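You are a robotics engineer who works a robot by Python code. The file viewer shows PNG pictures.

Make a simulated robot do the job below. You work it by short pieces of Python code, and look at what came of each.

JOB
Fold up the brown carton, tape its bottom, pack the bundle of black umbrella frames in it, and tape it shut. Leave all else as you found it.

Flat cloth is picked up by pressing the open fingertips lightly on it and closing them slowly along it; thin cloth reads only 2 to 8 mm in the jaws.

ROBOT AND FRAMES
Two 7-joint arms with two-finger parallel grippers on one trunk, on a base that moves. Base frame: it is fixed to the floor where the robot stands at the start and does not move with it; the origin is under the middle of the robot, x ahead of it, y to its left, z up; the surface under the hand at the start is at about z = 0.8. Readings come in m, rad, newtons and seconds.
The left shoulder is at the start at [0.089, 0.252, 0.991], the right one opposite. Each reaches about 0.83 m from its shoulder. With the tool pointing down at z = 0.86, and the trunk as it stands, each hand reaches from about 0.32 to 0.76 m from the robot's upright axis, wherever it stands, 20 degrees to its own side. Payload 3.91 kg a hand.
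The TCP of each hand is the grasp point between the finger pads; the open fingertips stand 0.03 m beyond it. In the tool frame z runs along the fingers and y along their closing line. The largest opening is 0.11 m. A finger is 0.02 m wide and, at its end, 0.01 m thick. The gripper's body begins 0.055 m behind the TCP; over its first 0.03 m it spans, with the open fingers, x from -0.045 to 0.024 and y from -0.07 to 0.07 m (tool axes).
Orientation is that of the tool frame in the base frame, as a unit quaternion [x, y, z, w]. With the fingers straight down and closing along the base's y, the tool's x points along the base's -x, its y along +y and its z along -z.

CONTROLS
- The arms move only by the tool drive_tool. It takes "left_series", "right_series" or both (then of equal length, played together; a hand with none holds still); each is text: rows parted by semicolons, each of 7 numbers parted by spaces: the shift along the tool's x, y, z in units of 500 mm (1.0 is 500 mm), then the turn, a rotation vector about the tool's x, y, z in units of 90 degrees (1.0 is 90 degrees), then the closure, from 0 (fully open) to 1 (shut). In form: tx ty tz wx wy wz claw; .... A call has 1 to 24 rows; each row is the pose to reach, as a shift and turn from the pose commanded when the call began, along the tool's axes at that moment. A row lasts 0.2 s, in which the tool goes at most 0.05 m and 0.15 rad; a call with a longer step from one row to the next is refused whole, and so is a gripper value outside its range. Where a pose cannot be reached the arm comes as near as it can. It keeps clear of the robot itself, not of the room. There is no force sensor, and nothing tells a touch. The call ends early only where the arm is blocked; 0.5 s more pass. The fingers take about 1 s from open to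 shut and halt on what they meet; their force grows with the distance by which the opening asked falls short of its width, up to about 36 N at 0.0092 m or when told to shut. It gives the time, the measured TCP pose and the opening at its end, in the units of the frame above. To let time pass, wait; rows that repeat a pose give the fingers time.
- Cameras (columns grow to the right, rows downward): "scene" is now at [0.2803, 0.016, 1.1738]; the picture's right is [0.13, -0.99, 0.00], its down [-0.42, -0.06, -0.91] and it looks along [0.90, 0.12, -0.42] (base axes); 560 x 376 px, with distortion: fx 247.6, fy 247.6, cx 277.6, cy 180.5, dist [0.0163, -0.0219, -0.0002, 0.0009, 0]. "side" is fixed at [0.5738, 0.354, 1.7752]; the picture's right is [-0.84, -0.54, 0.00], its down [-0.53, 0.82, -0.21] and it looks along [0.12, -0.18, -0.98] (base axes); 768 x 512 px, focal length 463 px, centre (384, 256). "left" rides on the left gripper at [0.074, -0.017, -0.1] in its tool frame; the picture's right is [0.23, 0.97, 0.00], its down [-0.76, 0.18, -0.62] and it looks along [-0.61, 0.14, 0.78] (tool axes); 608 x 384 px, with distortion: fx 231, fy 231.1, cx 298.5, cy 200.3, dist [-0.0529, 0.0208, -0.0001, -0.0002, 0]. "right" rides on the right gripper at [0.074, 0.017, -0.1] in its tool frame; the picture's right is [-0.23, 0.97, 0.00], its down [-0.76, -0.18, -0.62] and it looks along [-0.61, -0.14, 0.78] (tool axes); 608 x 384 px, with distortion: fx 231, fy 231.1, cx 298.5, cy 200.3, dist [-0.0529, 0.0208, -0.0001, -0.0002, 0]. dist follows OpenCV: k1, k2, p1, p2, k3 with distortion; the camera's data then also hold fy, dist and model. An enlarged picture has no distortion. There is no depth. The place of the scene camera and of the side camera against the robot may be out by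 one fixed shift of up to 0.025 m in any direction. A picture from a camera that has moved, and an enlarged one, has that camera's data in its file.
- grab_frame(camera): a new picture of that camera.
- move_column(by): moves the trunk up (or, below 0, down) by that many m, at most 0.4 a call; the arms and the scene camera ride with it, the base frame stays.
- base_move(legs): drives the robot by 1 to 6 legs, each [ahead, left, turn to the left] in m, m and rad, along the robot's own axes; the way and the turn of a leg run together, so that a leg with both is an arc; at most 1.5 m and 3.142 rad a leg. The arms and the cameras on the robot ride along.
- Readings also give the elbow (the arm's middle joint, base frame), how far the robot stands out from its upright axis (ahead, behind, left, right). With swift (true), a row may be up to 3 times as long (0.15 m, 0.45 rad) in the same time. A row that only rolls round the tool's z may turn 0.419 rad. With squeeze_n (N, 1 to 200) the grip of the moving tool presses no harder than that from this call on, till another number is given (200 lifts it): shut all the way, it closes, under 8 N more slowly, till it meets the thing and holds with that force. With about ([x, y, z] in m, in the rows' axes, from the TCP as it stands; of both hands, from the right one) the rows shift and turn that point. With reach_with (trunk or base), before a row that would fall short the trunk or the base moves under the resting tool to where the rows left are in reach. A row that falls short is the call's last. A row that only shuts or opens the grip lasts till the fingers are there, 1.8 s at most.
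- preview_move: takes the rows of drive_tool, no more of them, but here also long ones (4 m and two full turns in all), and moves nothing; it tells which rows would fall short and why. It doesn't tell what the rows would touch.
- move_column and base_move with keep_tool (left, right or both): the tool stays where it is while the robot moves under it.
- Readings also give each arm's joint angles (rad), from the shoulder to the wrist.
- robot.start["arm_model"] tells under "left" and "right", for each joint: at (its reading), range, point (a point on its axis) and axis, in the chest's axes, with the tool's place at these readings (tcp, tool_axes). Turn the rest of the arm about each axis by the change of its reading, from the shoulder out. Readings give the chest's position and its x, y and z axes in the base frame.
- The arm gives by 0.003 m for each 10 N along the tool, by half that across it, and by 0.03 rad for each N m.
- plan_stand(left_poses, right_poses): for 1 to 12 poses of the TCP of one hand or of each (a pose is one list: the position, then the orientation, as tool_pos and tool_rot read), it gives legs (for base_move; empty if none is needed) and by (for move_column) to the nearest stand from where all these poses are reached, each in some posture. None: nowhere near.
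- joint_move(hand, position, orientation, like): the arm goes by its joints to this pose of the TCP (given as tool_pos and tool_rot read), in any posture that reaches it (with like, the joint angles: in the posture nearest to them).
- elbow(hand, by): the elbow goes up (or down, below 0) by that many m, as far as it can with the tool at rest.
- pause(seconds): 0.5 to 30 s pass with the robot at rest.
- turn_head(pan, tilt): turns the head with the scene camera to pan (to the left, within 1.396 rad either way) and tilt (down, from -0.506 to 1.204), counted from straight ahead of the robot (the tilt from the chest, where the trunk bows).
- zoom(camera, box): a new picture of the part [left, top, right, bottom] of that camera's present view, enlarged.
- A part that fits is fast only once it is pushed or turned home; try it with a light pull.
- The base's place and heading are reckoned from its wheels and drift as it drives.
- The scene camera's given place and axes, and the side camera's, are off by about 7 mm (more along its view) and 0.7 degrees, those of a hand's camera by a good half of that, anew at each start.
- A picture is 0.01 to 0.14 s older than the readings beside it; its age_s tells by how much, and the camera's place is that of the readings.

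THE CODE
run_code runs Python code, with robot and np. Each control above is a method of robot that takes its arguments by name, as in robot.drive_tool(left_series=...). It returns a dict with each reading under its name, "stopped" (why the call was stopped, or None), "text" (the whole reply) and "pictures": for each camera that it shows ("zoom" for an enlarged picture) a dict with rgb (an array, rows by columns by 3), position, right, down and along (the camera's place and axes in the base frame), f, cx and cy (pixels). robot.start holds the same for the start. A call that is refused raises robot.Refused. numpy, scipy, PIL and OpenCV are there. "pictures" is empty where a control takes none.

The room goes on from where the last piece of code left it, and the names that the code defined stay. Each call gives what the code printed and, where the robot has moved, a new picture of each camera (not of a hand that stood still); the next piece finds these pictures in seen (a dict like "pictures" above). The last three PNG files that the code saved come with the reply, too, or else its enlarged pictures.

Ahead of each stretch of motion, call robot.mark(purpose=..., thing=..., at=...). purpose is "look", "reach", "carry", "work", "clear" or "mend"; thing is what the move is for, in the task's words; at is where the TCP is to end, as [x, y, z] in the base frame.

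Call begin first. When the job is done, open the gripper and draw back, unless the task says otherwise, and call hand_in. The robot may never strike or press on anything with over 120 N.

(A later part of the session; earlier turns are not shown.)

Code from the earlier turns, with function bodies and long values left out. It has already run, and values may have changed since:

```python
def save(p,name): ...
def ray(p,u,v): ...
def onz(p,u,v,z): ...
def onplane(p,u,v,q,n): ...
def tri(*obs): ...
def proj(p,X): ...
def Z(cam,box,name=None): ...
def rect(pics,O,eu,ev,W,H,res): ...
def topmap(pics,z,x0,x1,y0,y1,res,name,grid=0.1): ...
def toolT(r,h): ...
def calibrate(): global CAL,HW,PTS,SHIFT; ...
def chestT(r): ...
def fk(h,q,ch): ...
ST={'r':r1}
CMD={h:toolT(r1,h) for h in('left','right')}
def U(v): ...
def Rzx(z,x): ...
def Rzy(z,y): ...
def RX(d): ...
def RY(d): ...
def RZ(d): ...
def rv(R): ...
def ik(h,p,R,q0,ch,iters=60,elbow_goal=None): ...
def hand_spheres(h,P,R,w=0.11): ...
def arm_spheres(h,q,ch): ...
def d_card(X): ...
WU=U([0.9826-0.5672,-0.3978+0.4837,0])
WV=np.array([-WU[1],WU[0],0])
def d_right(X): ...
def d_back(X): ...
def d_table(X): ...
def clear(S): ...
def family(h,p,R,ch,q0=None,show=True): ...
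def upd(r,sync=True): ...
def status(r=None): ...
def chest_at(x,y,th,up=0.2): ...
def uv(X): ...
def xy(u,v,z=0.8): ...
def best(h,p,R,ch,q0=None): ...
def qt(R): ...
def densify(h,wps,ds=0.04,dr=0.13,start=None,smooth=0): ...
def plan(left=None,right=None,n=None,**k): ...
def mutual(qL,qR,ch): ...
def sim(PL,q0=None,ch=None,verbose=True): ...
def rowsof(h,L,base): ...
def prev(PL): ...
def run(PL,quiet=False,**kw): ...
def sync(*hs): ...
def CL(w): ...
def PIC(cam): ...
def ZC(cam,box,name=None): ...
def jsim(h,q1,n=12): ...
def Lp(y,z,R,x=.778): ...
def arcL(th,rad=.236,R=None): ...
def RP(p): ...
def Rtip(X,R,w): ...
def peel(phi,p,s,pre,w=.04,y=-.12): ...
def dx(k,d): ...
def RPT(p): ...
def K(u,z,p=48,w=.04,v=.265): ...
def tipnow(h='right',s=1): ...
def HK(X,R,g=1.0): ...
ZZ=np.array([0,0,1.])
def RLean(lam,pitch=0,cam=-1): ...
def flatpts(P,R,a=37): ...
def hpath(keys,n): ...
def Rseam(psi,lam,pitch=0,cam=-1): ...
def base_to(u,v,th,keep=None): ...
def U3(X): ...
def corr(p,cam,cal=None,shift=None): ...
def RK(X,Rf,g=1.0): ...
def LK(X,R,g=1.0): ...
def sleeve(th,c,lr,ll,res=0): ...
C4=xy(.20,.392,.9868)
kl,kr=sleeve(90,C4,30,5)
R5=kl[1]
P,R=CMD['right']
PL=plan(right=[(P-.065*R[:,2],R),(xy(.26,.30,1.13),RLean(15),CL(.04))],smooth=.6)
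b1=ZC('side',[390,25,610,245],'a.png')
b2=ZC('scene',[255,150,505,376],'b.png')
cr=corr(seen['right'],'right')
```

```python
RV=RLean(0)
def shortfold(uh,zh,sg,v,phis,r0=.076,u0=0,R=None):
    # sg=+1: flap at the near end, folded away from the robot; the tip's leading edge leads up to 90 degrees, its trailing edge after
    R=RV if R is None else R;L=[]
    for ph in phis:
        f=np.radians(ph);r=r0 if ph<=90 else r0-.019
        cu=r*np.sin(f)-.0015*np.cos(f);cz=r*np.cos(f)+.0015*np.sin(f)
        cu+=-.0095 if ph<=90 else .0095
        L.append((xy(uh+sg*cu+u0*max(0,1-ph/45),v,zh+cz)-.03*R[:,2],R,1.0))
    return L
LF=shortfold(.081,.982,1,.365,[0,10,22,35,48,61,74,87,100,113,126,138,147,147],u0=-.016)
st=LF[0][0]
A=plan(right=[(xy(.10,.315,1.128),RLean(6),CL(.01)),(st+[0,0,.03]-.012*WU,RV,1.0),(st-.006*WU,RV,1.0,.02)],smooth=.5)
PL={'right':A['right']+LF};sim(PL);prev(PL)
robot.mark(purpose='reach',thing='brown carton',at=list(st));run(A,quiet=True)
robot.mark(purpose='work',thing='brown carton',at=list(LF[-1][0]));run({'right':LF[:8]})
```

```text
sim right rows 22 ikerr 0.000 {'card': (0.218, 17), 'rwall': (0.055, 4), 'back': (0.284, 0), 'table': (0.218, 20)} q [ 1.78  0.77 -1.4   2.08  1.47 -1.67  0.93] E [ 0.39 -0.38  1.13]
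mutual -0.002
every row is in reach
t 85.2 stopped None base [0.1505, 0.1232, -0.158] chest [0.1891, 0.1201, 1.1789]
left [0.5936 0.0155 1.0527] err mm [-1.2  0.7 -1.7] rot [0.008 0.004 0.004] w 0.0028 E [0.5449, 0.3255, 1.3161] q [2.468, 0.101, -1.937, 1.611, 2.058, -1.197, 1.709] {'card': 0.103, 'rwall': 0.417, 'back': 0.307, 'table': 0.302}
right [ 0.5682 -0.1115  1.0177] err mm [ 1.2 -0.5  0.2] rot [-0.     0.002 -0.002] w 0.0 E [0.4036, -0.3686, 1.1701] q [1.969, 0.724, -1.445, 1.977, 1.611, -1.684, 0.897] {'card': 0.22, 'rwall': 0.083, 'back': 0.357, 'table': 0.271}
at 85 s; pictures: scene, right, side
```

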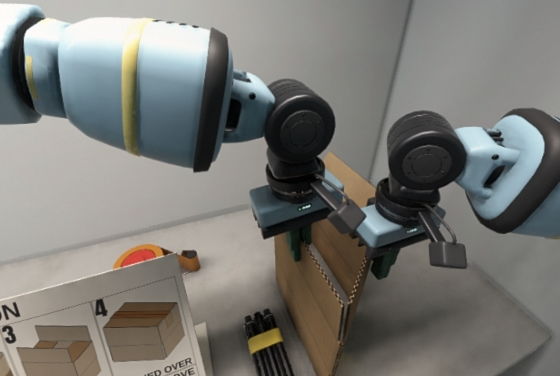

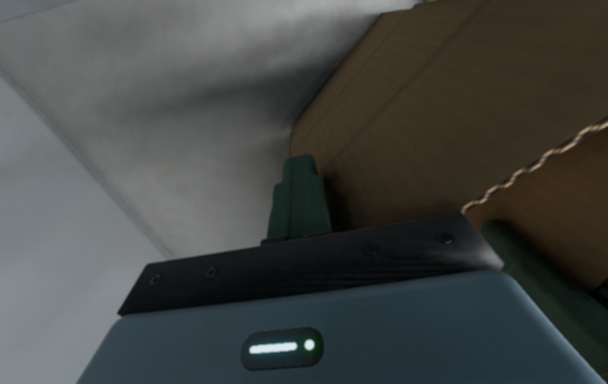

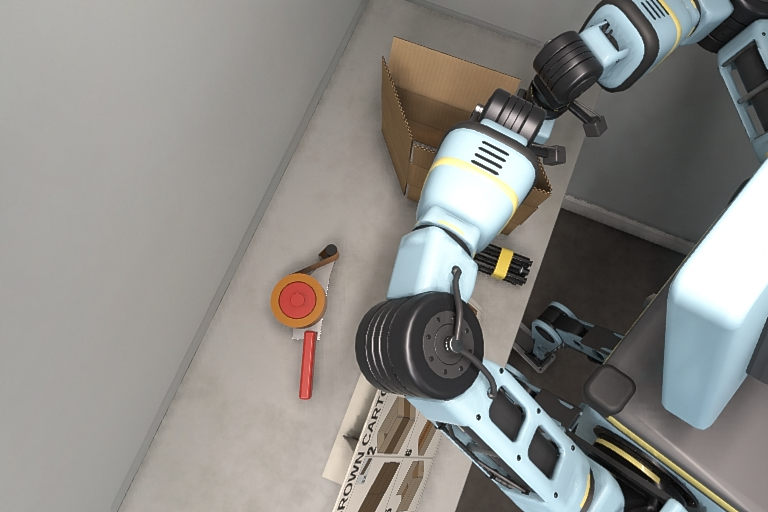

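```python
robot.mark(purpose='mend',thing='brown carton',at=list(xy(.06,.37,1.108)))
PL=plan(right=[(xy(.085,.365,1.035),RV,None,.025),(xy(.045,.365,1.06),RV,None,.025),(xy(.048,.37,1.108),RV,None,.03),(xy(.062,.37,1.11),RV,None,.03)],smooth=.4);sim(PL);run(PL)
b1=ZC('side',[390,25,610,245],'a.png');b2=ZC('scene',[300,200,540,376],'b.png')
```

```text
sim right rows 7 ikerr 0.000 {'card': (0.227, 0), 'rwall': (0.054, 4), 'back': (0.382, 0), 'table': (0.277, 0)} q [ 2.14  0.85 -1.3   2.22  1.9  -1.81  1.06] E [ 0.37 -0.4   1.22]
mutual 0.018
t 87.2 stopped None base [0.1505, 0.1232, -0.158] chest [0.1889, 0.12, 1.1788]
left [0.5932 0.0152 1.0527] err mm [-1.6  0.4 -1.7] rot [0.008 0.004 0.001] w 0.0028 E [0.5433, 0.3275, 1.3175] q [2.466, 0.103, -1.936, 1.613, 2.056, -1.196, 1.707] {'card': 0.103, 'rwall': 0.418, 'back': 0.307, 'table': 0.302}
right [ 0.4814 -0.1242  1.1099] err mm [-1.  -0.8 -0.1] rot [-0.004 -0.    -0.002] w 0.0 E [0.3674, -0.3994, 1.2126] q [2.138, 0.855, -1.302, 2.22, 1.899, -1.812, 1.063] {'card': 0.274, 'rwall': 0.063, 'back': 0.445, 'table': 0.362}
at 87 s; pictures: scene, right, side, a.png, b.png
```

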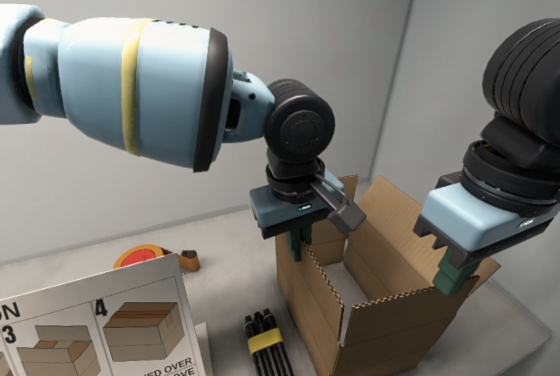

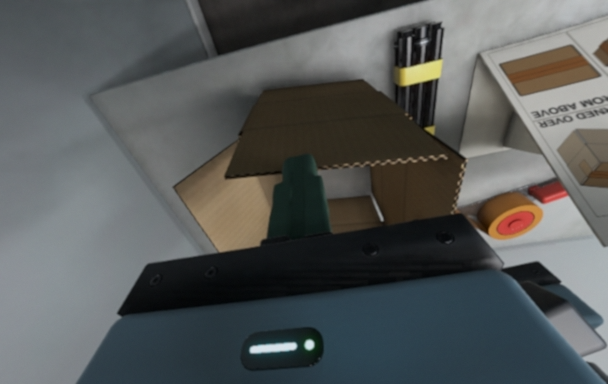

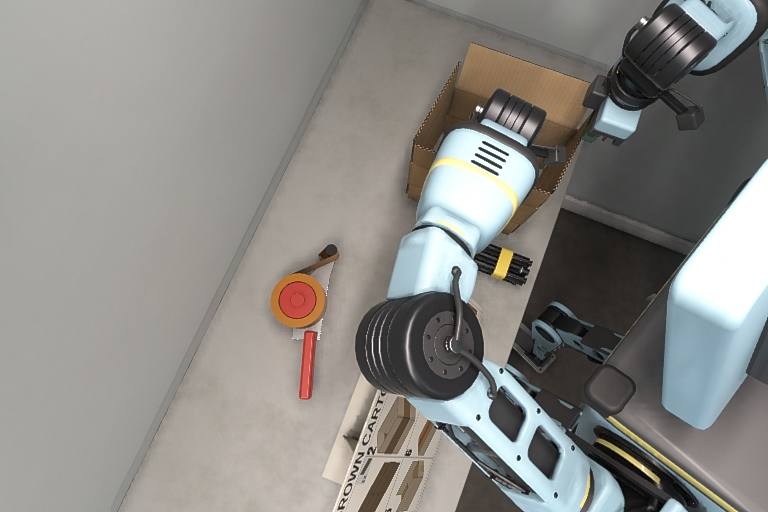

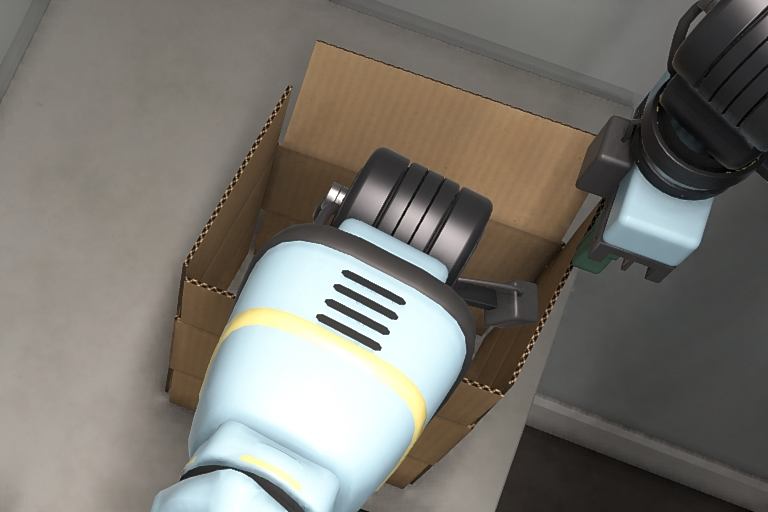

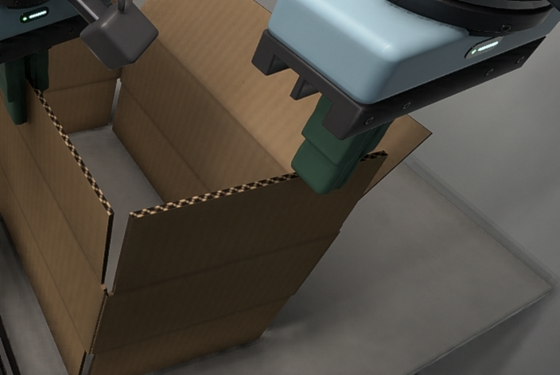

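```python
cr=corr(seen['right'],'right')
A,e=tri((cr,226,177),(b2,387,153));print(U3(A),e)
B,e=tri((cr,447,156),(b2,131,214),(b1,510,387));print(U3(B),e)
for z in(1.062,1.066,1.07):print([U3(onz(cr,*a,z)) for a in[(226,177),(447,156)]])
print('hinge',[U3(onz(cr,*a,.982)) for a in[(240,131),(404,112)]],U3(tri((cr,240,131),(b2,340,231))[0]))
print('bottom',[U3(onz(cr,*a,.805)) for a in[(266,89),(362,79)]])
```

```text
[0.0605 0.3123 1.073 ] [0.0004, 0.0004]
[0.0824 0.4737 1.0669] [0.0017, 0.0028, 0.0043]
[array([0.0668, 0.3064, 1.062 ]), array([0.0867, 0.4751, 1.062 ])]
[array([0.0647, 0.3085, 1.066 ]), array([0.084 , 0.4728, 1.066 ])]
[array([0.0625, 0.3105, 1.07  ]), array([0.0813, 0.4705, 1.07  ])]
hinge [array([0.06  , 0.3034, 0.982 ]), array([0.0783, 0.471 , 0.982 ])] [0.0588 0.3043 0.9843]
bottom [array([0.0594, 0.3105, 0.805 ]), array([0.08  , 0.4667, 0.805 ])]
at 87 s; pictures: none, as the robot has not moved
```

```python
def edgefold(ph,uh,zh,sg,v,r=.084,back=.004,dz=-.001,R=None):
    R=RV if R is None else R;f=np.radians(ph)
    return (xy(uh+sg*(r*np.sin(f)-back),v,zh+r*np.cos(f)+.0015*np.sin(f)+dz)-.03*R[:,2],R,1.0)
L=[edgefold(3.5,.0675,.982,1,.37,dz=.003),edgefold(6,.0675,.982,1,.37,dz=-.0025)]
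for ph,uh in[(12,.0675),(19,.068),(27,.070),(36,.072),(47,.075),(60,.078)]: L.append(edgefold(ph,uh,.982,1,.37,dz=-.002 if ph<20 else -.001))
robot.mark(purpose='work',thing='brown carton',at=list(L[-1][0]))
PL={'right':L};sim(PL);run(PL)
```

```text
sim right rows 8 ikerr 0.000 {'card': (0.223, 7), 'rwall': (0.064, 0), 'back': (0.36, 7), 'table': (0.307, 7)} q [ 2.03  0.71 -1.41  1.97  1.68 -1.74  0.91] E [ 0.41 -0.37  1.19]
mutual -0.013
t 89.1 stopped None base [0.1505, 0.1232, -0.158] chest [0.1892, 0.1202, 1.1788]
left [0.593  0.0159 1.0527] err mm [-1.8  1.1 -1.7] rot [ 0.01   0.005 -0.012] w 0.0025 E [0.5455, 0.3238, 1.3165] q [2.466, 0.101, -1.936, 1.609, 2.059, -1.204, 1.693] {'card': 0.103, 'rwall': 0.418, 'back': 0.307, 'table': 0.302}
right [ 0.5659 -0.1064  1.0553] err mm [ 0.5 -0.2  1. ] rot [-0.004 -0.    -0.002] w 0.0 E [0.407, -0.3655, 1.1871] q [2.021, 0.703, -1.389, 1.967, 1.679, -1.754, 0.922] {'card': 0.223, 'rwall': 0.087, 'back': 0.359, 'table': 0.309}
at 89 s; pictures: scene, right, side
```

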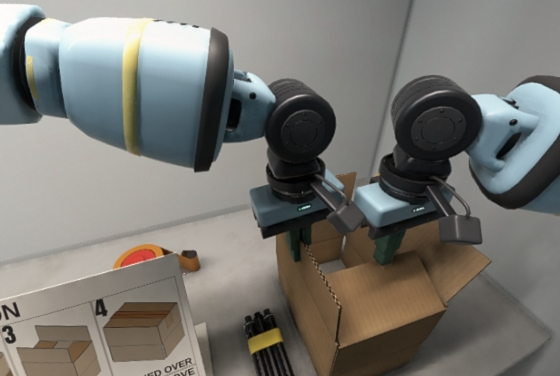

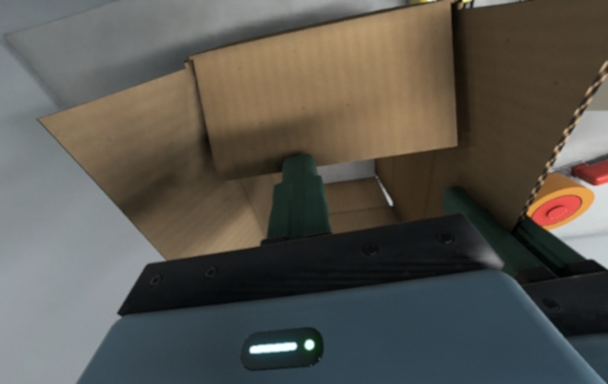

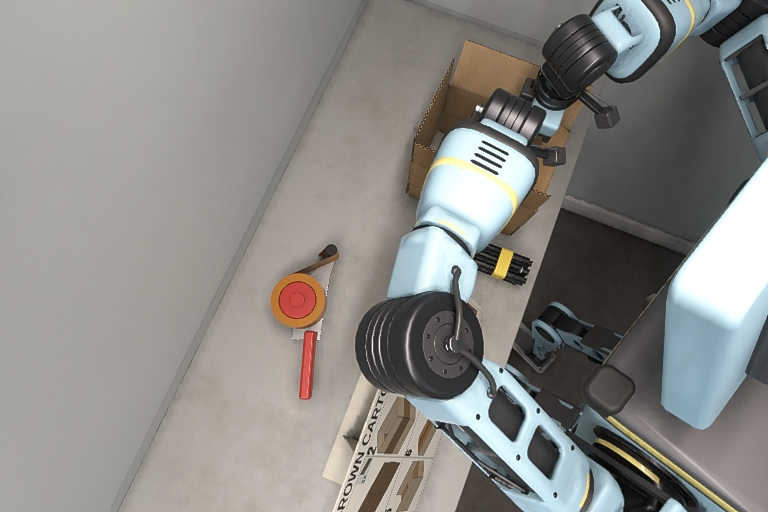

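```python
cr=corr(seen['right'],'right')
print('hinge',[U3(onz(cr,*a,.983)) for a in[(193,60),(452,3)]])
print('edge',[U3(onz(cr,*a,1.025)) for a in[(214,180),(458,147)]])
b1=ZC('side',[390,25,610,245],'a.png')
cs=corr(seen['scene'],'scene')
print('BL far',U3(onz(corr(seen['side'],'side'),414,143,1.070)))
r=ST['r'];ch=chestT(r);A=arm_spheres('left',r['left_joint angles'],ch);B=arm_spheres('right',r['right_joint angles'],ch)
print(sorted([(round(np.linalg.norm(a[0]-b[0])-a[1]-b[1],3),i,j) for i,a in enumerate(A) for j,b in enumerate(B)])[:4])
```

```text
hinge [array([0.0732, 0.3107, 0.983 ]), array([0.0821, 0.4762, 0.983 ])]
edge [array([0.1435, 0.3059, 1.025 ]), array([0.1557, 0.4708, 1.025 ])]
BL far [0.319  0.4848 1.07  ]
[(np.float64(-0.014), 17, 20), (np.float64(0.011), 16, 20), (np.float64(0.011), 17, 21), (np.float64(0.017), 14, 21)]
at 89 s; pictures: a.png
```

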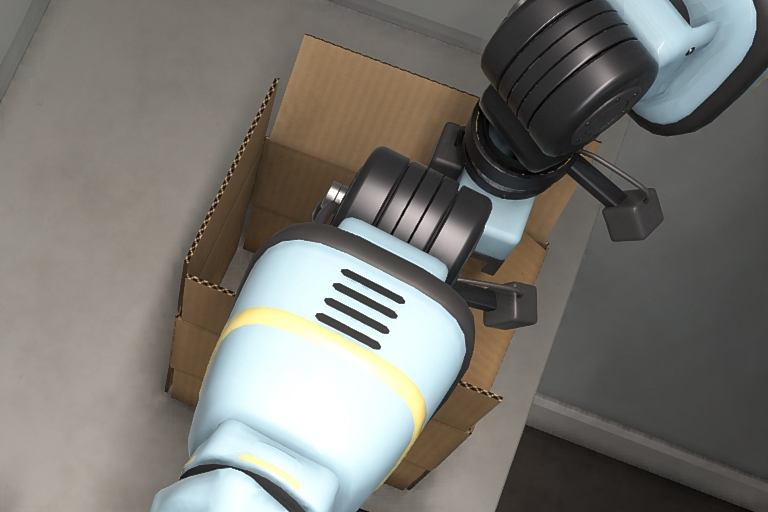

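```python
def facefold(ph,uh,zh,sg,v,r,R):
    f=np.radians(ph)
    return (xy(uh+sg*(r*np.sin(f)-.0015*np.cos(f)+.0095),v,zh+r*np.cos(f)+.0015*np.sin(f))-.03*R[:,2],R,1.0)
L=[edgefold(65,.080,.982,1,.37,R=RLean(6),dz=0),edgefold(75,.082,.982,1,.37,R=RLean(10),dz=0),edgefold(86,.082,.982,1,.37,R=RLean(10),dz=0),edgefold(97,.082,.982,1,.37,R=RLean(9),dz=0)]
L+=[facefold(ph,.081,.982,1,.37,r,RLean(l)) for ph,r,l in[(109,.066,7),(121,.063,5),(133,.063,4),(142,.063,3),(148,.063,3),(148,.063,3)]]
PL={'right':L};sim(PL)
robot.mark(purpose='work',thing='brown carton',at=list(L[-1][0]))
ok=run(PL)
save(PIC('right'),'a.png')
if ok:
    L=[facefold(ph,.081,.982,1,.37,.063,RLean(l)) for ph,l in[(130,4),(108,7),(88,10)]]
    L+=[(xy(.145,.35,1.05),RLean(10),1.0),(xy(.16,.33,1.085),RLean(10),1.0),(xy(.19,.325,1.11),RLean(10),1.0),(xy(.23,.33,1.118),RLean(10),1.0),(xy(.27,.345,1.118),RLean(8),1.0),(xy(.305,.36,1.112),RLean(6),1.0)]
    PL={'right':L};sim(PL)
    robot.mark(purpose='reach',thing='brown carton',at=list(L[-1][0]));run(PL)
```

```text
sim right rows 10 ikerr 0.000 {'card': (0.218, 7), 'rwall': (0.072, 8), 'back': (0.345, 2), 'table': (0.21, 8)} q [ 1.83  0.79 -1.47  2.07  1.51 -1.58  0.91] E [ 0.38 -0.38  1.14]
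mutual -0.008
t 91.5 stopped None base [0.1505, 0.1232, -0.158] chest [0.1881, 0.1196, 1.1785]
left [0.5911 0.0141 1.0514] err mm [-3.7 -0.7 -3. ] rot [ 0.005  0.002 -0.022] w 0.0026 E [0.5462, 0.3232, 1.3151] q [2.466, 0.103, -1.93, 1.618, 2.058, -1.197, 1.691] {'card': 0.104, 'rwall': 0.417, 'back': 0.311, 'table': 0.302}
right [ 0.547  -0.1122  0.9609] err mm [ 2.4 -0.1  1.6] rot [ 0.005 -0.009 -0.004] w 0.0 E [0.386, -0.3837, 1.1438] q [1.859, 0.796, -1.489, 2.07, 1.52, -1.557, 0.913] {'card': 0.22, 'rwall': 0.071, 'back': 0.382, 'table': 0.212}
sim right rows 9 ikerr 0.000 {'card': (0.219, 0), 'rwall': (0.068, 3), 'back': (0.202, 8), 'table': (0.222, 0)} q [ 2.12  0.33 -1.4   1.12  1.7  -1.78  0.47] E [ 0.47 -0.26  1.22]
mutual 0.009
t 93.8 stopped None base [0.1505, 0.1232, -0.158] chest [0.1893, 0.118, 1.1785]
left [0.5942 0.0152 1.0528] err mm [-0.6  0.4 -1.6] rot [0.006 0.004 0.001] w 0.0026 E [0.544, 0.3261, 1.3183] q [2.463, 0.101, -1.937, 1.611, 2.056, -1.194, 1.705] {'card': 0.105, 'rwall': 0.415, 'back': 0.307, 'table': 0.301}
right [ 0.7216 -0.0837  1.1129] err mm [-0.8  0.3  0.9] rot [0.002 0.003 0.003] w 0.0 E [0.4741, -0.2613, 1.2245] q [2.119, 0.326, -1.393, 1.119, 1.696, -1.787, 0.469] {'card': 0.266, 'rwall': 0.175, 'back': 0.201, 'table': 0.348}
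at 94 s; pictures: scene, right, side, a.png
```

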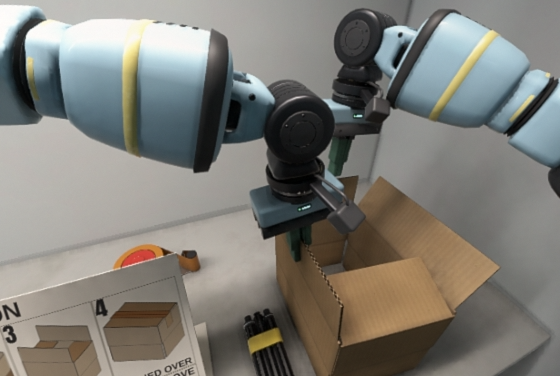

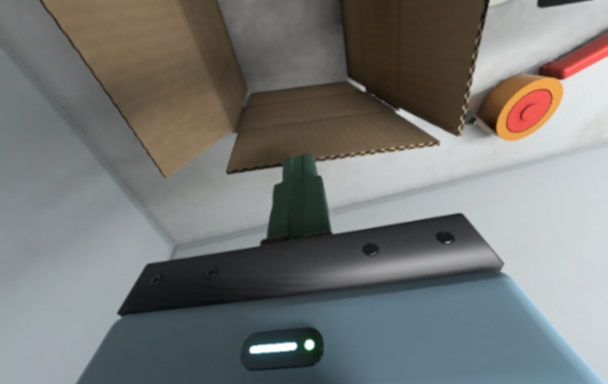

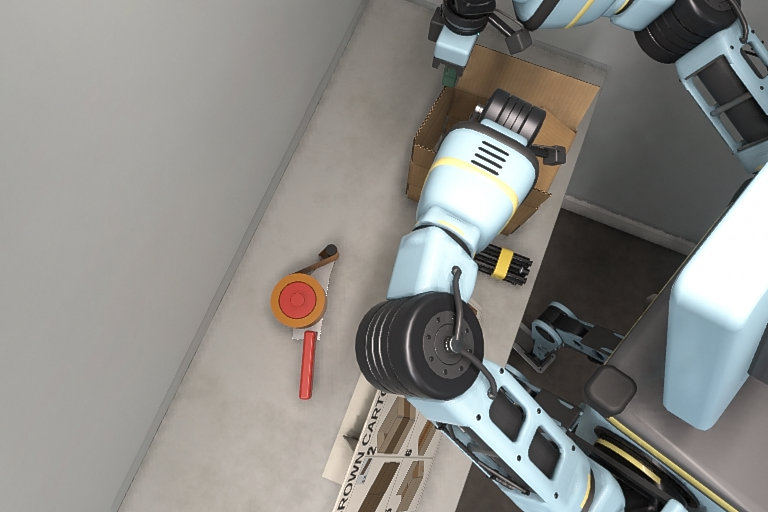

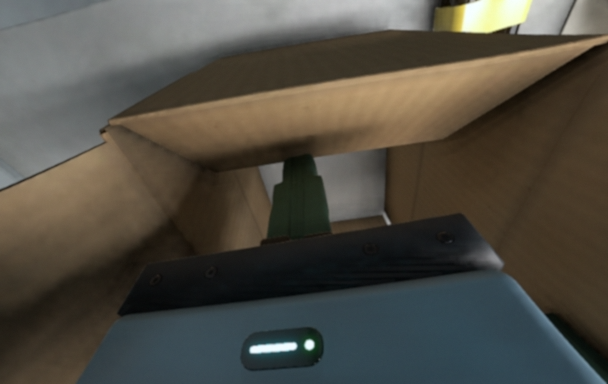

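```python
cr=corr(seen['right'],'right')
b2=ZC('scene',[300,200,510,376],'b.png')
A=onz(cr,227,172,1.066);B=onz(cr,439,143,1.066);print('far edge',U3(A),U3(B))
print('far hinge',[U3(onz(cr,*a,.982)) for a in[(236,132),(397,110)]])
cs=corr(seen['scene'],'scene')
for n,a,v in[('near flap R tip',(420,256),.312),('near hinge R',(452,317),.305),('near hinge L',(339,347),.476)]:
    print(n,U3(onplane(cs,*a,xy(0,v),WV)))
```

```text
far edge [0.3016 0.3087 1.066 ] [0.3229 0.4725 1.066 ]
far hinge [array([0.301 , 0.3058, 0.982 ]), array([0.3225, 0.4769, 0.982 ])]
near flap R tip [0.1309 0.312  1.0275]
near hinge R [0.0595 0.305  0.9754]
near hinge L [0.0811 0.476  0.9803]
at 94 s; pictures: b.png
```

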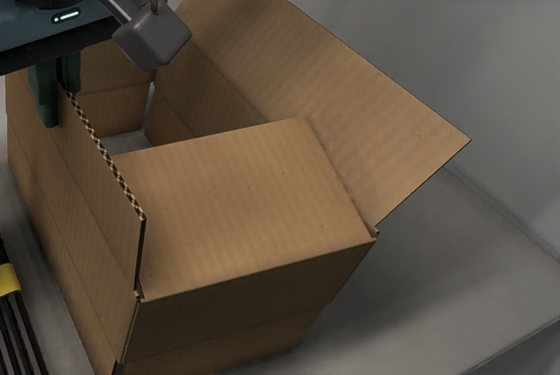

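```python
R8=RLean(8);VV=.365;UE=.309
def tipat(u,v,z,R,g=1.0): return (xy(u,v,z)-.03*R[:,2],R,g)
L=[tipat(UE+.009,VV,1.0735,R8),tipat(UE+.009,VV,1.0695,R8),tipat(UE+.002,VV,1.067,R8),tipat(UE-.006,VV,1.0643,R8)]
for ph,uh in[(13,.309),(20,.310),(28,.313),(37,.316),(48,.319),(60,.320)]: L.append(edgefold(ph,uh,.9835,-1,VV,back=.003,dz=-.002 if ph<25 else -.001,R=R8))
robot.mark(purpose='work',thing='brown carton',at=list(L[-1][0]))
PL={'right':L};sim(PL);run(PL)
```

```text
sim right rows 10 ikerr 0.000 {'card': (0.238, 9), 'rwall': (0.123, 9), 'back': (0.189, 0), 'table': (0.301, 9)} q [ 2.    0.52 -1.39  1.49  1.69 -1.68  0.63] E [ 0.45 -0.32  1.18]
mutual -0.000
t 96.3 stopped None base [0.1505, 0.1232, -0.158] chest [0.1891, 0.1206, 1.1778]
left [0.5933 0.0142 1.0535] err mm [-1.5 -0.6 -0.9] rot [-0.004  0.004 -0.01 ] w 0.0026 E [0.5429, 0.3255, 1.3193] q [2.464, 0.105, -1.934, 1.616, 2.054, -1.19, 1.698] {'card': 0.102, 'rwall': 0.418, 'back': 0.307, 'table': 0.3}
right [ 0.6687 -0.0949  1.0574] err mm [ 0.1 -0.6  1.9] rot [ 0.001 -0.     0.003] w 0.0 E [0.4463, -0.3203, 1.1841] q [2.011, 0.525, -1.395, 1.492, 1.7, -1.682, 0.625] {'card': 0.236, 'rwall': 0.125, 'back': 0.256, 'table': 0.302}
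at 96 s; pictures: scene, right, side
```

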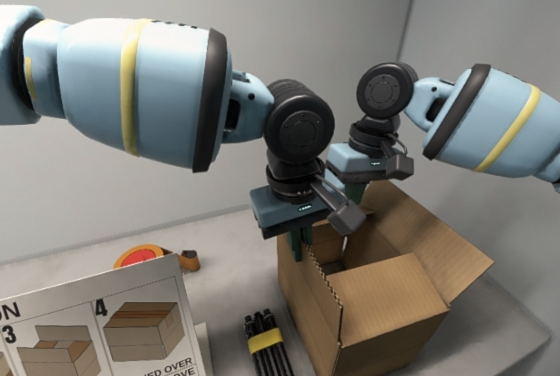

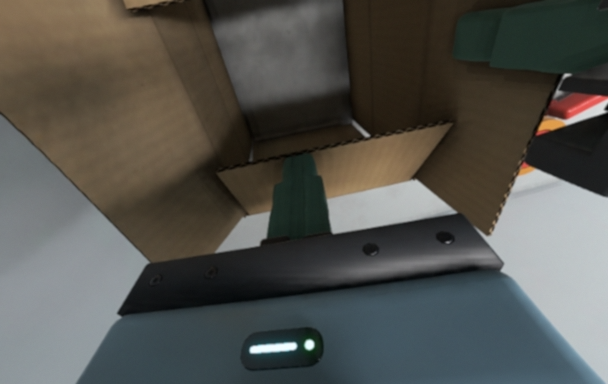

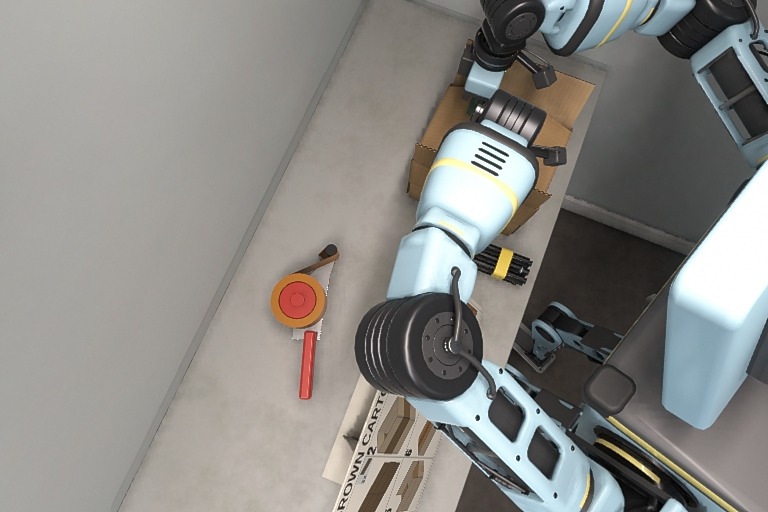

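```python
L=[edgefold(ph,.320,.9825,-1,VV,back=.003,dz=0,R=RLean(9)) for ph in(70,82,95)]
L+=[facefold(ph,.320,.982,-1,VV,r,RLean(l)) for ph,r,l in[(108,.067,7),(121,.064,5),(133,.064,4),(141,.064,3),(141,.064,3)]]
PL={'right':L};sim(PL)
ok=run(PL)
save(PIC('right'),'a.png')
def RC(lam): l=np.radians(lam);return Rzx(np.sin(l)*WV-np.cos(l)*ZZ,-WV)   # closing along the seam, camera to the right
if ok:
    L=[facefold(ph,.320,.982,-1,VV,.064,RLean(l)) for ph,l in[(120,5),(95,9)]]+[tipat(.25,.355,1.02,RLean(12))]
    L+=plan(right=[tipat(.24,.338,1.045,RZ(20)@RLean(10),1.0),tipat(.21,.335,1.055,RZ(-35)@RC(12),.5),tipat(.186,.34,1.045,RC(18),0.)],start=L[-1],smooth=.5)['right']
    PL={'right':L};sim(PL)
    robot.mark(purpose='reach',thing='brown carton',at=list(L[-1][0]));run(PL)
```

```text
sim right rows 8 ikerr 0.000 {'card': (0.221, 5), 'rwall': (0.114, 2), 'back': (0.238, 6), 'table': (0.213, 6)} q [ 1.9   0.47 -1.5   1.44  1.54 -1.57  0.61] E [ 0.46 -0.3   1.15]
mutual 0.002
t 98.1 stopped None base [0.1505, 0.1232, -0.158] chest [0.1889, 0.1206, 1.1779]
left [0.5943 0.0159 1.0521] err mm [-0.5  1.1 -2.3] rot [0.008 0.004 0.004] w 0.0026 E [0.5429, 0.3255, 1.3193] q [2.466, 0.101, -1.937, 1.611, 2.058, -1.196, 1.71] {'card': 0.102, 'rwall': 0.418, 'back': 0.307, 'table': 0.301}
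right [ 0.6856 -0.0888  0.9625] err mm [-0.9 -0.9 -0.7] rot [-0.004  0.     0.003] w 0.0 E [0.4574, -0.2974, 1.1422] q [1.881, 0.463, -1.478, 1.438, 1.522, -1.581, 0.611] {'card': 0.22, 'rwall': 0.141, 'back': 0.238, 'table': 0.212}
sim right rows 16 ikerr 0.000 {'card': (0.222, 0), 'rwall': (0.077, 14), 'back': (0.252, 0), 'table': (0.23, 0)} q [ 1.9   0.76 -1.21  1.7   1.82 -1.71 -0.94] E [ 0.39 -0.38  1.16]
mutual 0.018
t 101.7 stopped None base [0.1505, 0.1232, -0.158] chest [0.1903, 0.1197, 1.1788]
left [0.594  0.0158 1.0522] err mm [-0.8  1.  -2.2] rot [0.004 0.005 0.   ] w 0.0026 E [0.5469, 0.3278, 1.3203] q [2.463, 0.101, -1.937, 1.611, 2.056, -1.194, 1.705] {'card': 0.103, 'rwall': 0.416, 'back': 0.306, 'table': 0.301}
right [ 0.611  -0.1379  1.0726] err mm [-0.8 -1.2 -0.9] rot [-0.002  0.003  0.003] w 0.1091 E [0.3942, -0.379, 1.1626] q [1.902, 0.761, -1.223, 1.703, 1.822, -1.698, -0.946] {'card': 0.308, 'rwall': 0.076, 'back': 0.332, 'table': 0.308}
at 102 s; pictures: scene, right, side, a.png
```

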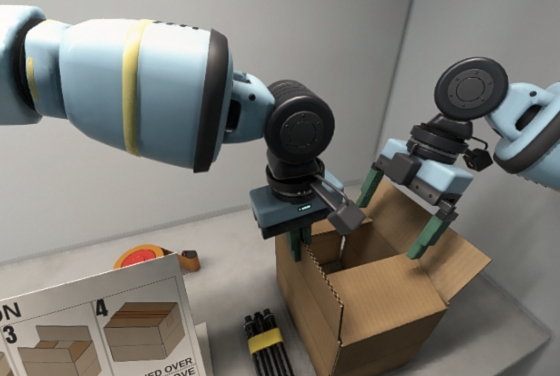

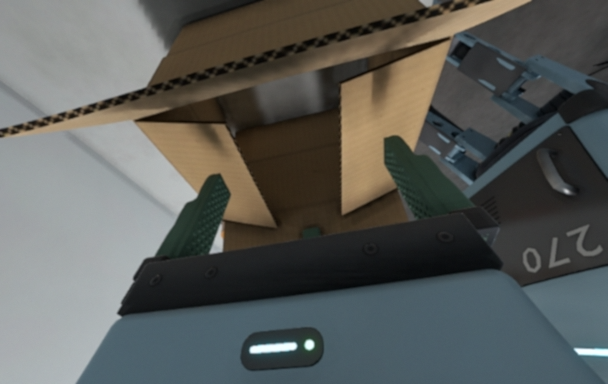

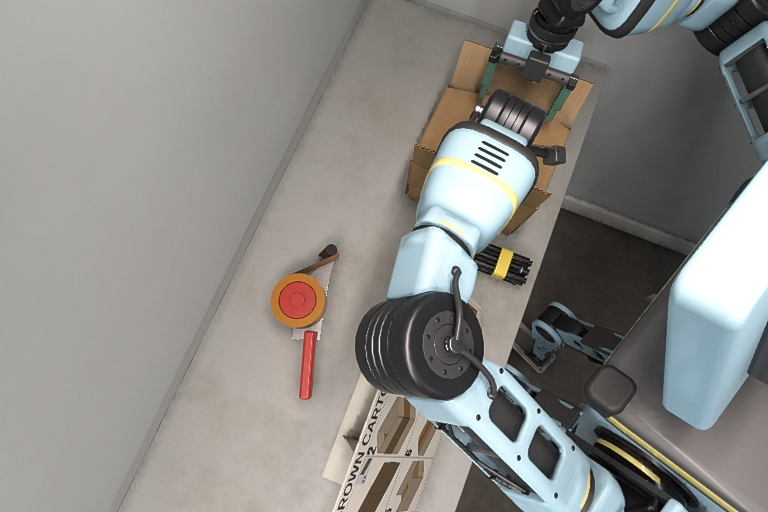

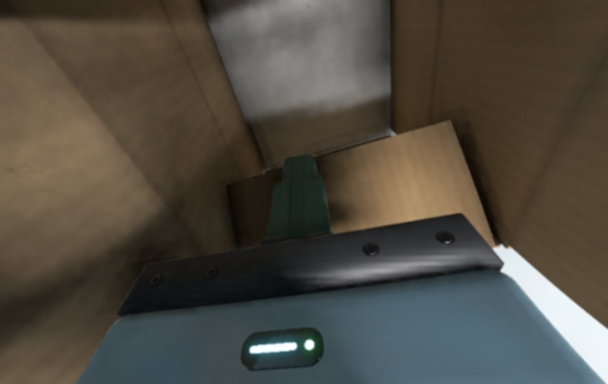

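```python
cr=corr(seen['right'],'right');cs=corr(seen['scene'],'scene');cd=corr(seen['side'],'side')
b2=ZC('scene',[300,180,510,356],'b.png')
print('near tip R',[(U3(x),e) for x,e in[tri((cr,342,84),(cs,420,256))]])
print('near hinge R',[(U3(x),e) for x,e in[tri((cr,453,38),(cs,447,309))]])
print('far hinge R',[(U3(x),e) for x,e in[tri((cr,135,120),(cd,447,87))]])
for n,a,v in[('far tip R',(226,124),.311),('far tip L',(277,228),.474),('near tip R',(342,84),.308),('near tip L',(342,215),.471),('far hinge',(135,120),.308),('near hinge',(453,38),.308)]:
    print(n,U3(onplane(cr,*a,xy(0,v),WV)))
print(U3(onz(cd,447,87,.984)),U3(onz(cd,571,128,.986)),U3(onz(cd,412,158,.986)))
```

```text
near tip R [(array([0.1438, 0.3011, 1.0139]), [0.0055, 0.0055])]
near hinge R [(array([0.0686, 0.308 , 0.9833]), [0.0004, 0.0004])]
far hinge R [(array([0.314 , 0.31  , 0.9804]), [0.0008, 0.0008])]
far tip R [0.2292 0.311  1.0155]
far tip L [0.2414 0.474  1.0133]
near tip R [0.1477 0.308  1.0067]
near tip L [0.1584 0.471  1.0121]
far hinge [0.3119 0.308  0.9839]
near hinge [0.0681 0.308  0.983 ]
[0.313 0.313 0.984] [0.0713 0.3083 0.986 ] [0.3219 0.4732 0.986 ]
at 102 s; pictures: b.png
```

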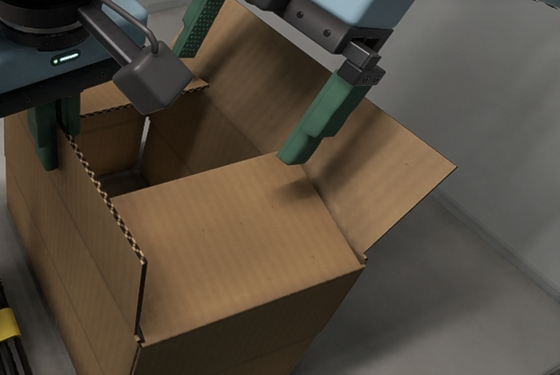

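```python
R18=RC(18)
L=[tipat(u,.34,z,R18,0.) for u,z in[(.191,1.022),(.192,1.007),(.196,1.0),(.200,.993),(.201,.985)]]
robot.mark(purpose='work',thing='brown carton',at=list(L[-1][0]))
ok=run({'right':L})
save(PIC('right'),'a.png')
if ok:
    P,R=CMD['left']
    robot.mark(purpose='reach',thing='brown carton',at=list(tipat(.2,.488,1.078,RLean(-15))[0]))
    run(plan(left=[(None,None,CL(.018))],n=1),quiet=True)
    run({'left':[(P-.028*R[:,2],R,CL(.018)),(P-.056*R[:,2],RLean(-8),CL(.018)),tipat(.2,.488,1.081,RLean(-14),1.0),tipat(.2,.488,1.079,RLean(-15),1.0)]})
```

```text
t 103.1 stopped None base [0.1505, 0.1232, -0.158] chest [0.1901, 0.1199, 1.1788]
left [0.5941 0.016  1.0521] err mm [-0.7  1.2 -2.3] rot [0.007 0.002 0.005] w 0.0026 E [0.544, 0.3257, 1.3165] q [2.463, 0.101, -1.939, 1.611, 2.056, -1.194, 1.709] {'card': 0.103, 'rwall': 0.417, 'back': 0.306, 'table': 0.301}
right [ 0.6251 -0.1339  1.0132] err mm [-1.4 -0.2 -0.3] rot [-0.003  0.001  0.003] w 0.1091 E [0.396, -0.3739, 1.1345] q [1.799, 0.74, -1.257, 1.672, 1.728, -1.613, -0.998] {'card': 0.286, 'rwall': 0.08, 'back': 0.317, 'table': 0.26}
t 104.8 stopped None base [0.1505, 0.1232, -0.158] chest [0.1907, 0.1196, 1.1758]
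left [0.5916 0.0275 1.1069] err mm [-0.5 -0.2 -1.1] rot [0.002 0.001 0.002] w 0.0 E [0.536, 0.3768, 1.3393] q [2.552, 0.251, -1.869, 1.737, 2.065, -1.107, 1.717] {'card': 0.112, 'rwall': 0.444, 'back': 0.307, 'table': 0.312}
right [ 0.6249 -0.1339  1.0133] err mm [-1.6 -0.2 -0.2] rot [-0.003  0.001  0.003] w 0.1091 E [0.3964, -0.377, 1.1344] q [1.829, 0.745, -1.281, 1.676, 1.745, -1.602, -0.997] {'card': 0.285, 'rwall': 0.079, 'back': 0.317, 'table': 0.26}
at 105 s; pictures: scene, right, left, side, a.png
```

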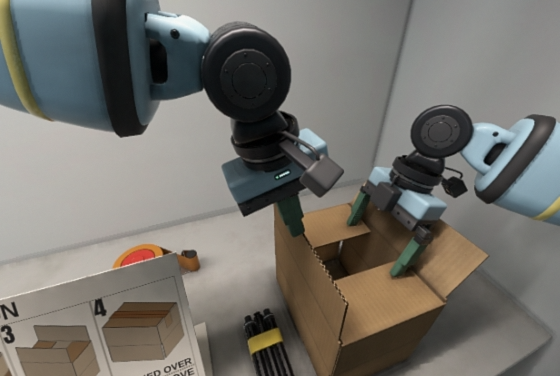

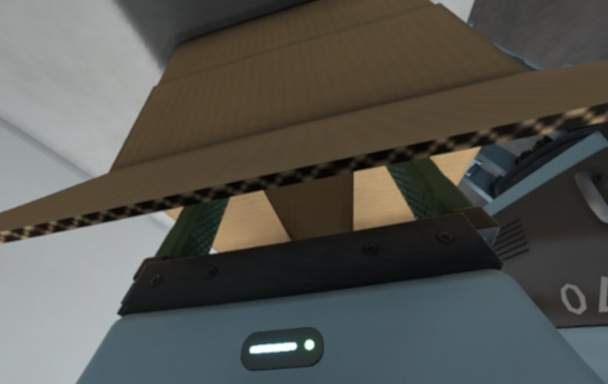

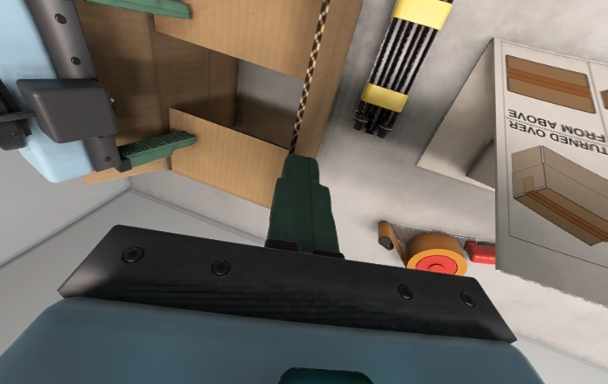

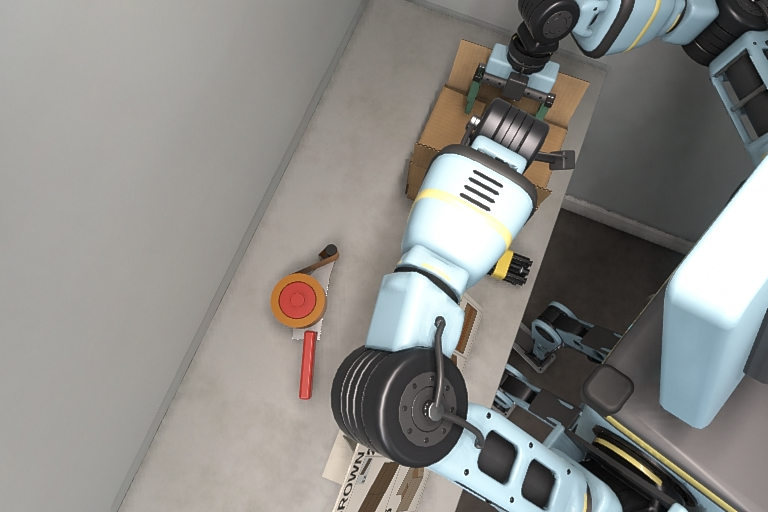

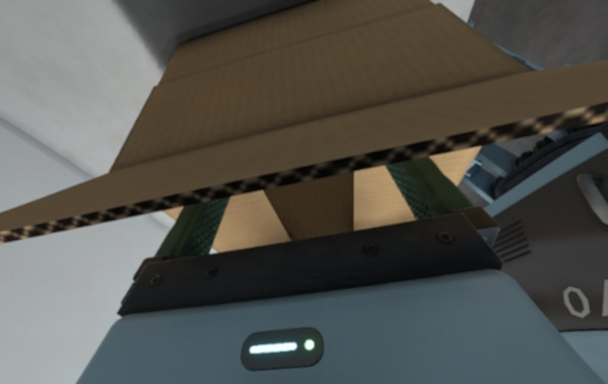

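```python
cl=corr(seen['left'],'left');cs=corr(seen['scene'],'scene');cd=corr(seen['side'],'side')
E=[onz(cl,*a,1.0705) for a in[(292,152),(326,0)]];print([U3(x) for x in E])
print('BL near top',[(U3(x),e) for x,e in[tri((cs,347,303),(cd,551,191))]],'BL far',U3(onz(cd,414,143,1.0705)))
print('far flap tip',[U3(onz(cl,*a,.9835)) for a in[(170,107),(289,149)]])
ve=uv(E[0])[1];VH=.4775;ZH=.986
def longfold(ph,vh,zh,sg,u,lean,r=.085,back=.003,dz=0,R=None):
    f=np.radians(ph);R=RLean(sg*lean) if R is None else R
    return tipat(u,vh+sg*(r*np.sin(f)-back),zh+r*np.cos(f)+.0015*np.sin(f)+dz+back*np.tan(np.radians(lean))*(1 if ph>0 else 0)*0,R)
# the leaning end face lies lower on the outer side, so the centre rides a little higher as the flap comes level
L=[tipat(.2,ve+.008,1.0735,RLean(-15)),tipat(.2,ve+.001,1.0705,RLean(-15)),tipat(.2,ve-.007,1.068,RLean(-15))]
for ph,ln,dz in[(13,16,-.002),(21,18,-.002),(31,21,-.001),(42,24,0),(54,27,.001),(66,30,.003),(78,32,.004),(87,33,.005),(90,33,.005)]:
    L.append(longfold(ph,VH,ZH,-1,.2,ln,dz=dz))
PL={'left':L};sim(PL)
robot.mark(purpose='work',thing='brown carton',at=list(L[-1][0]))
if abs(ve-.48)<.007: run({'left':L[:8]})
```

```text
[array([0.1941, 0.4809, 1.0705]), array([0.1144, 0.4794, 1.0705])]
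BL near top [(array([0.0866, 0.4799, 1.0725]), [0.0019, 0.0019])] BL far [0.3189 0.4851 1.0705]
far flap tip [array([0.2333, 0.3174, 0.9835]), array([0.2354, 0.4616, 0.9835])]
sim left rows 12 ikerr 0.000 {'card': (0.084, 11), 'rwall': (0.389, 9), 'back': (0.297, 11), 'table': (0.231, 11)} q [ 2.37  0.14 -1.99  1.71  1.74 -0.63  1.9 ] E [0.56 0.34 1.28]
mutual 0.015
t 106.8 stopped None base [0.1505, 0.1232, -0.158] chest [0.1906, 0.1199, 1.1758]
left [ 0.6047 -0.0392  1.0666] err mm [-1.7  2.   1.7] rot [0.002 0.005 0.005] w 0.0 E [0.5498, 0.3418, 1.306] q [2.436, 0.154, -1.902, 1.672, 1.909, -0.834, 1.792] {'card': 0.129, 'rwall': 0.394, 'back': 0.305, 'table': 0.287}
right [ 0.6248 -0.134   1.0132] err mm [-1.7 -0.3 -0.3] rot [-0.005  0.003  0.003] w 0.1091 E [0.3964, -0.377, 1.1344] q [1.829, 0.745, -1.281, 1.676, 1.744, -1.604, -0.995] {'card': 0.285, 'rwall': 0.079, 'back': 0.318, 'table': 0.26}
at 107 s; pictures: scene, left, side
```

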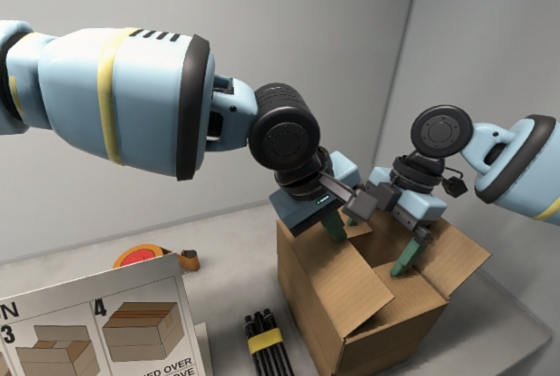

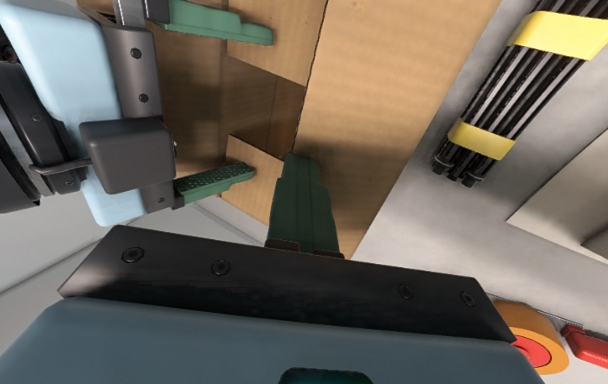

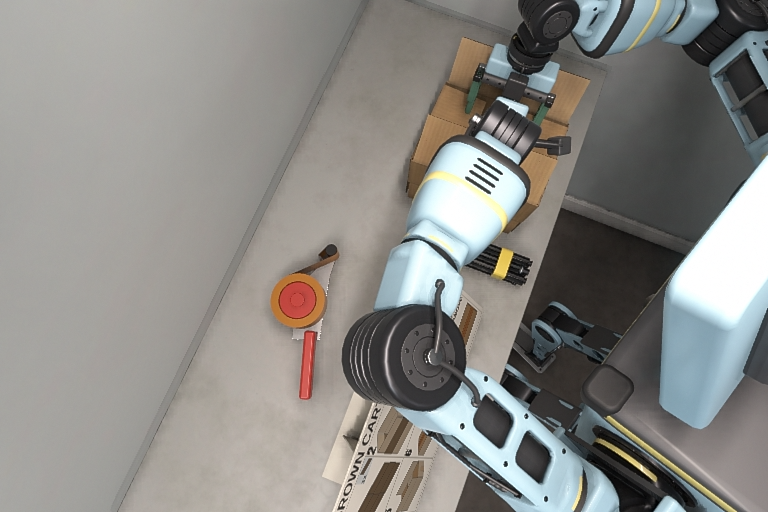

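```python
L=[longfold(ph,VH-.002,ZH,-1,.2,ln,dz=dz,back=b) for ph,ln,dz,b in[(64,30,.005,.006),(74,32,.006,.011),(83,33,.006,.016),(90,33,.004,.019)]]
PL={'left':L};sim(PL);ok=run(PL)
if ok:
    P,R=CMD['right']
    robot.mark(purpose='reach',thing='brown carton',at=list(tipat(.2,.245,1.05,RC(20),0.)[0]))
    PL=plan(right=[tipat(.2,.325,1.04,RC(20),.2),tipat(.2,.30,1.078,RC(18),.3),tipat(.2,.245,1.076,RC(12),.3)],smooth=.4);sim(PL);run(PL)
```

```text
sim left rows 4 ikerr 0.000 {'card': (0.08, 3), 'rwall': (0.392, 0), 'back': (0.295, 3), 'table': (0.23, 3)} q [ 2.38  0.17 -2.    1.76  1.72 -0.62  1.91] E [0.56 0.35 1.29]
mutual 0.017
t 108.0 stopped None base [0.1505, 0.1231, -0.158] chest [0.1904, 0.1196, 1.1758]
left [ 0.6041 -0.0424  1.0194] err mm [-2.2 -1.6  2.7] rot [-0.013 -0.001  0.001] w 0.0 E [0.56, 0.3482, 1.2835] q [2.37, 0.182, -1.986, 1.763, 1.696, -0.618, 1.929] {'card': 0.079, 'rwall': 0.403, 'back': 0.294, 'table': 0.231}
right [ 0.6256 -0.1333  1.0133] err mm [-0.9  0.4 -0.2] rot [-0.     0.002  0.003] w 0.1091 E [0.397, -0.3755, 1.1355] q [1.827, 0.744, -1.279, 1.676, 1.747, -1.6, -0.997] {'card': 0.285, 'rwall': 0.079, 'back': 0.318, 'table': 0.26}
sim right rows 4 ikerr 0.000 {'card': (0.311, 0), 'rwall': (0.072, 3), 'back': (0.318, 0), 'table': (0.297, 0)} q [ 2.02  0.78 -1.24  1.47  1.77 -1.85 -1.18] E [ 0.39 -0.38  1.19]
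mutual 0.065
t 109.2 stopped None base [0.1505, 0.1231, -0.158] chest [0.1914, 0.1188, 1.1758]
left [ 0.6037 -0.0417  1.0175] err mm [-2.6 -0.9  0.8] rot [-0.007 -0.002 -0.003] w 0.0 E [0.5559, 0.3491, 1.2867] q [2.389, 0.176, -2.0, 1.766, 1.719, -0.607, 1.922] {'card': 0.081, 'rwall': 0.403, 'back': 0.295, 'table': 0.232}
right [ 0.6448 -0.2239  1.1051] err mm [ 0.6  0.1 -0.2] rot [ 0.002 -0.002  0.005] w 0.0773 E [0.3886, -0.3804, 1.1866] q [2.021, 0.782, -1.251, 1.468, 1.77, -1.843, -1.182] {'card': 0.391, 'rwall': 0.071, 'back': 0.317, 'table': 0.333}
at 109 s; pictures: scene, right, left, side
```

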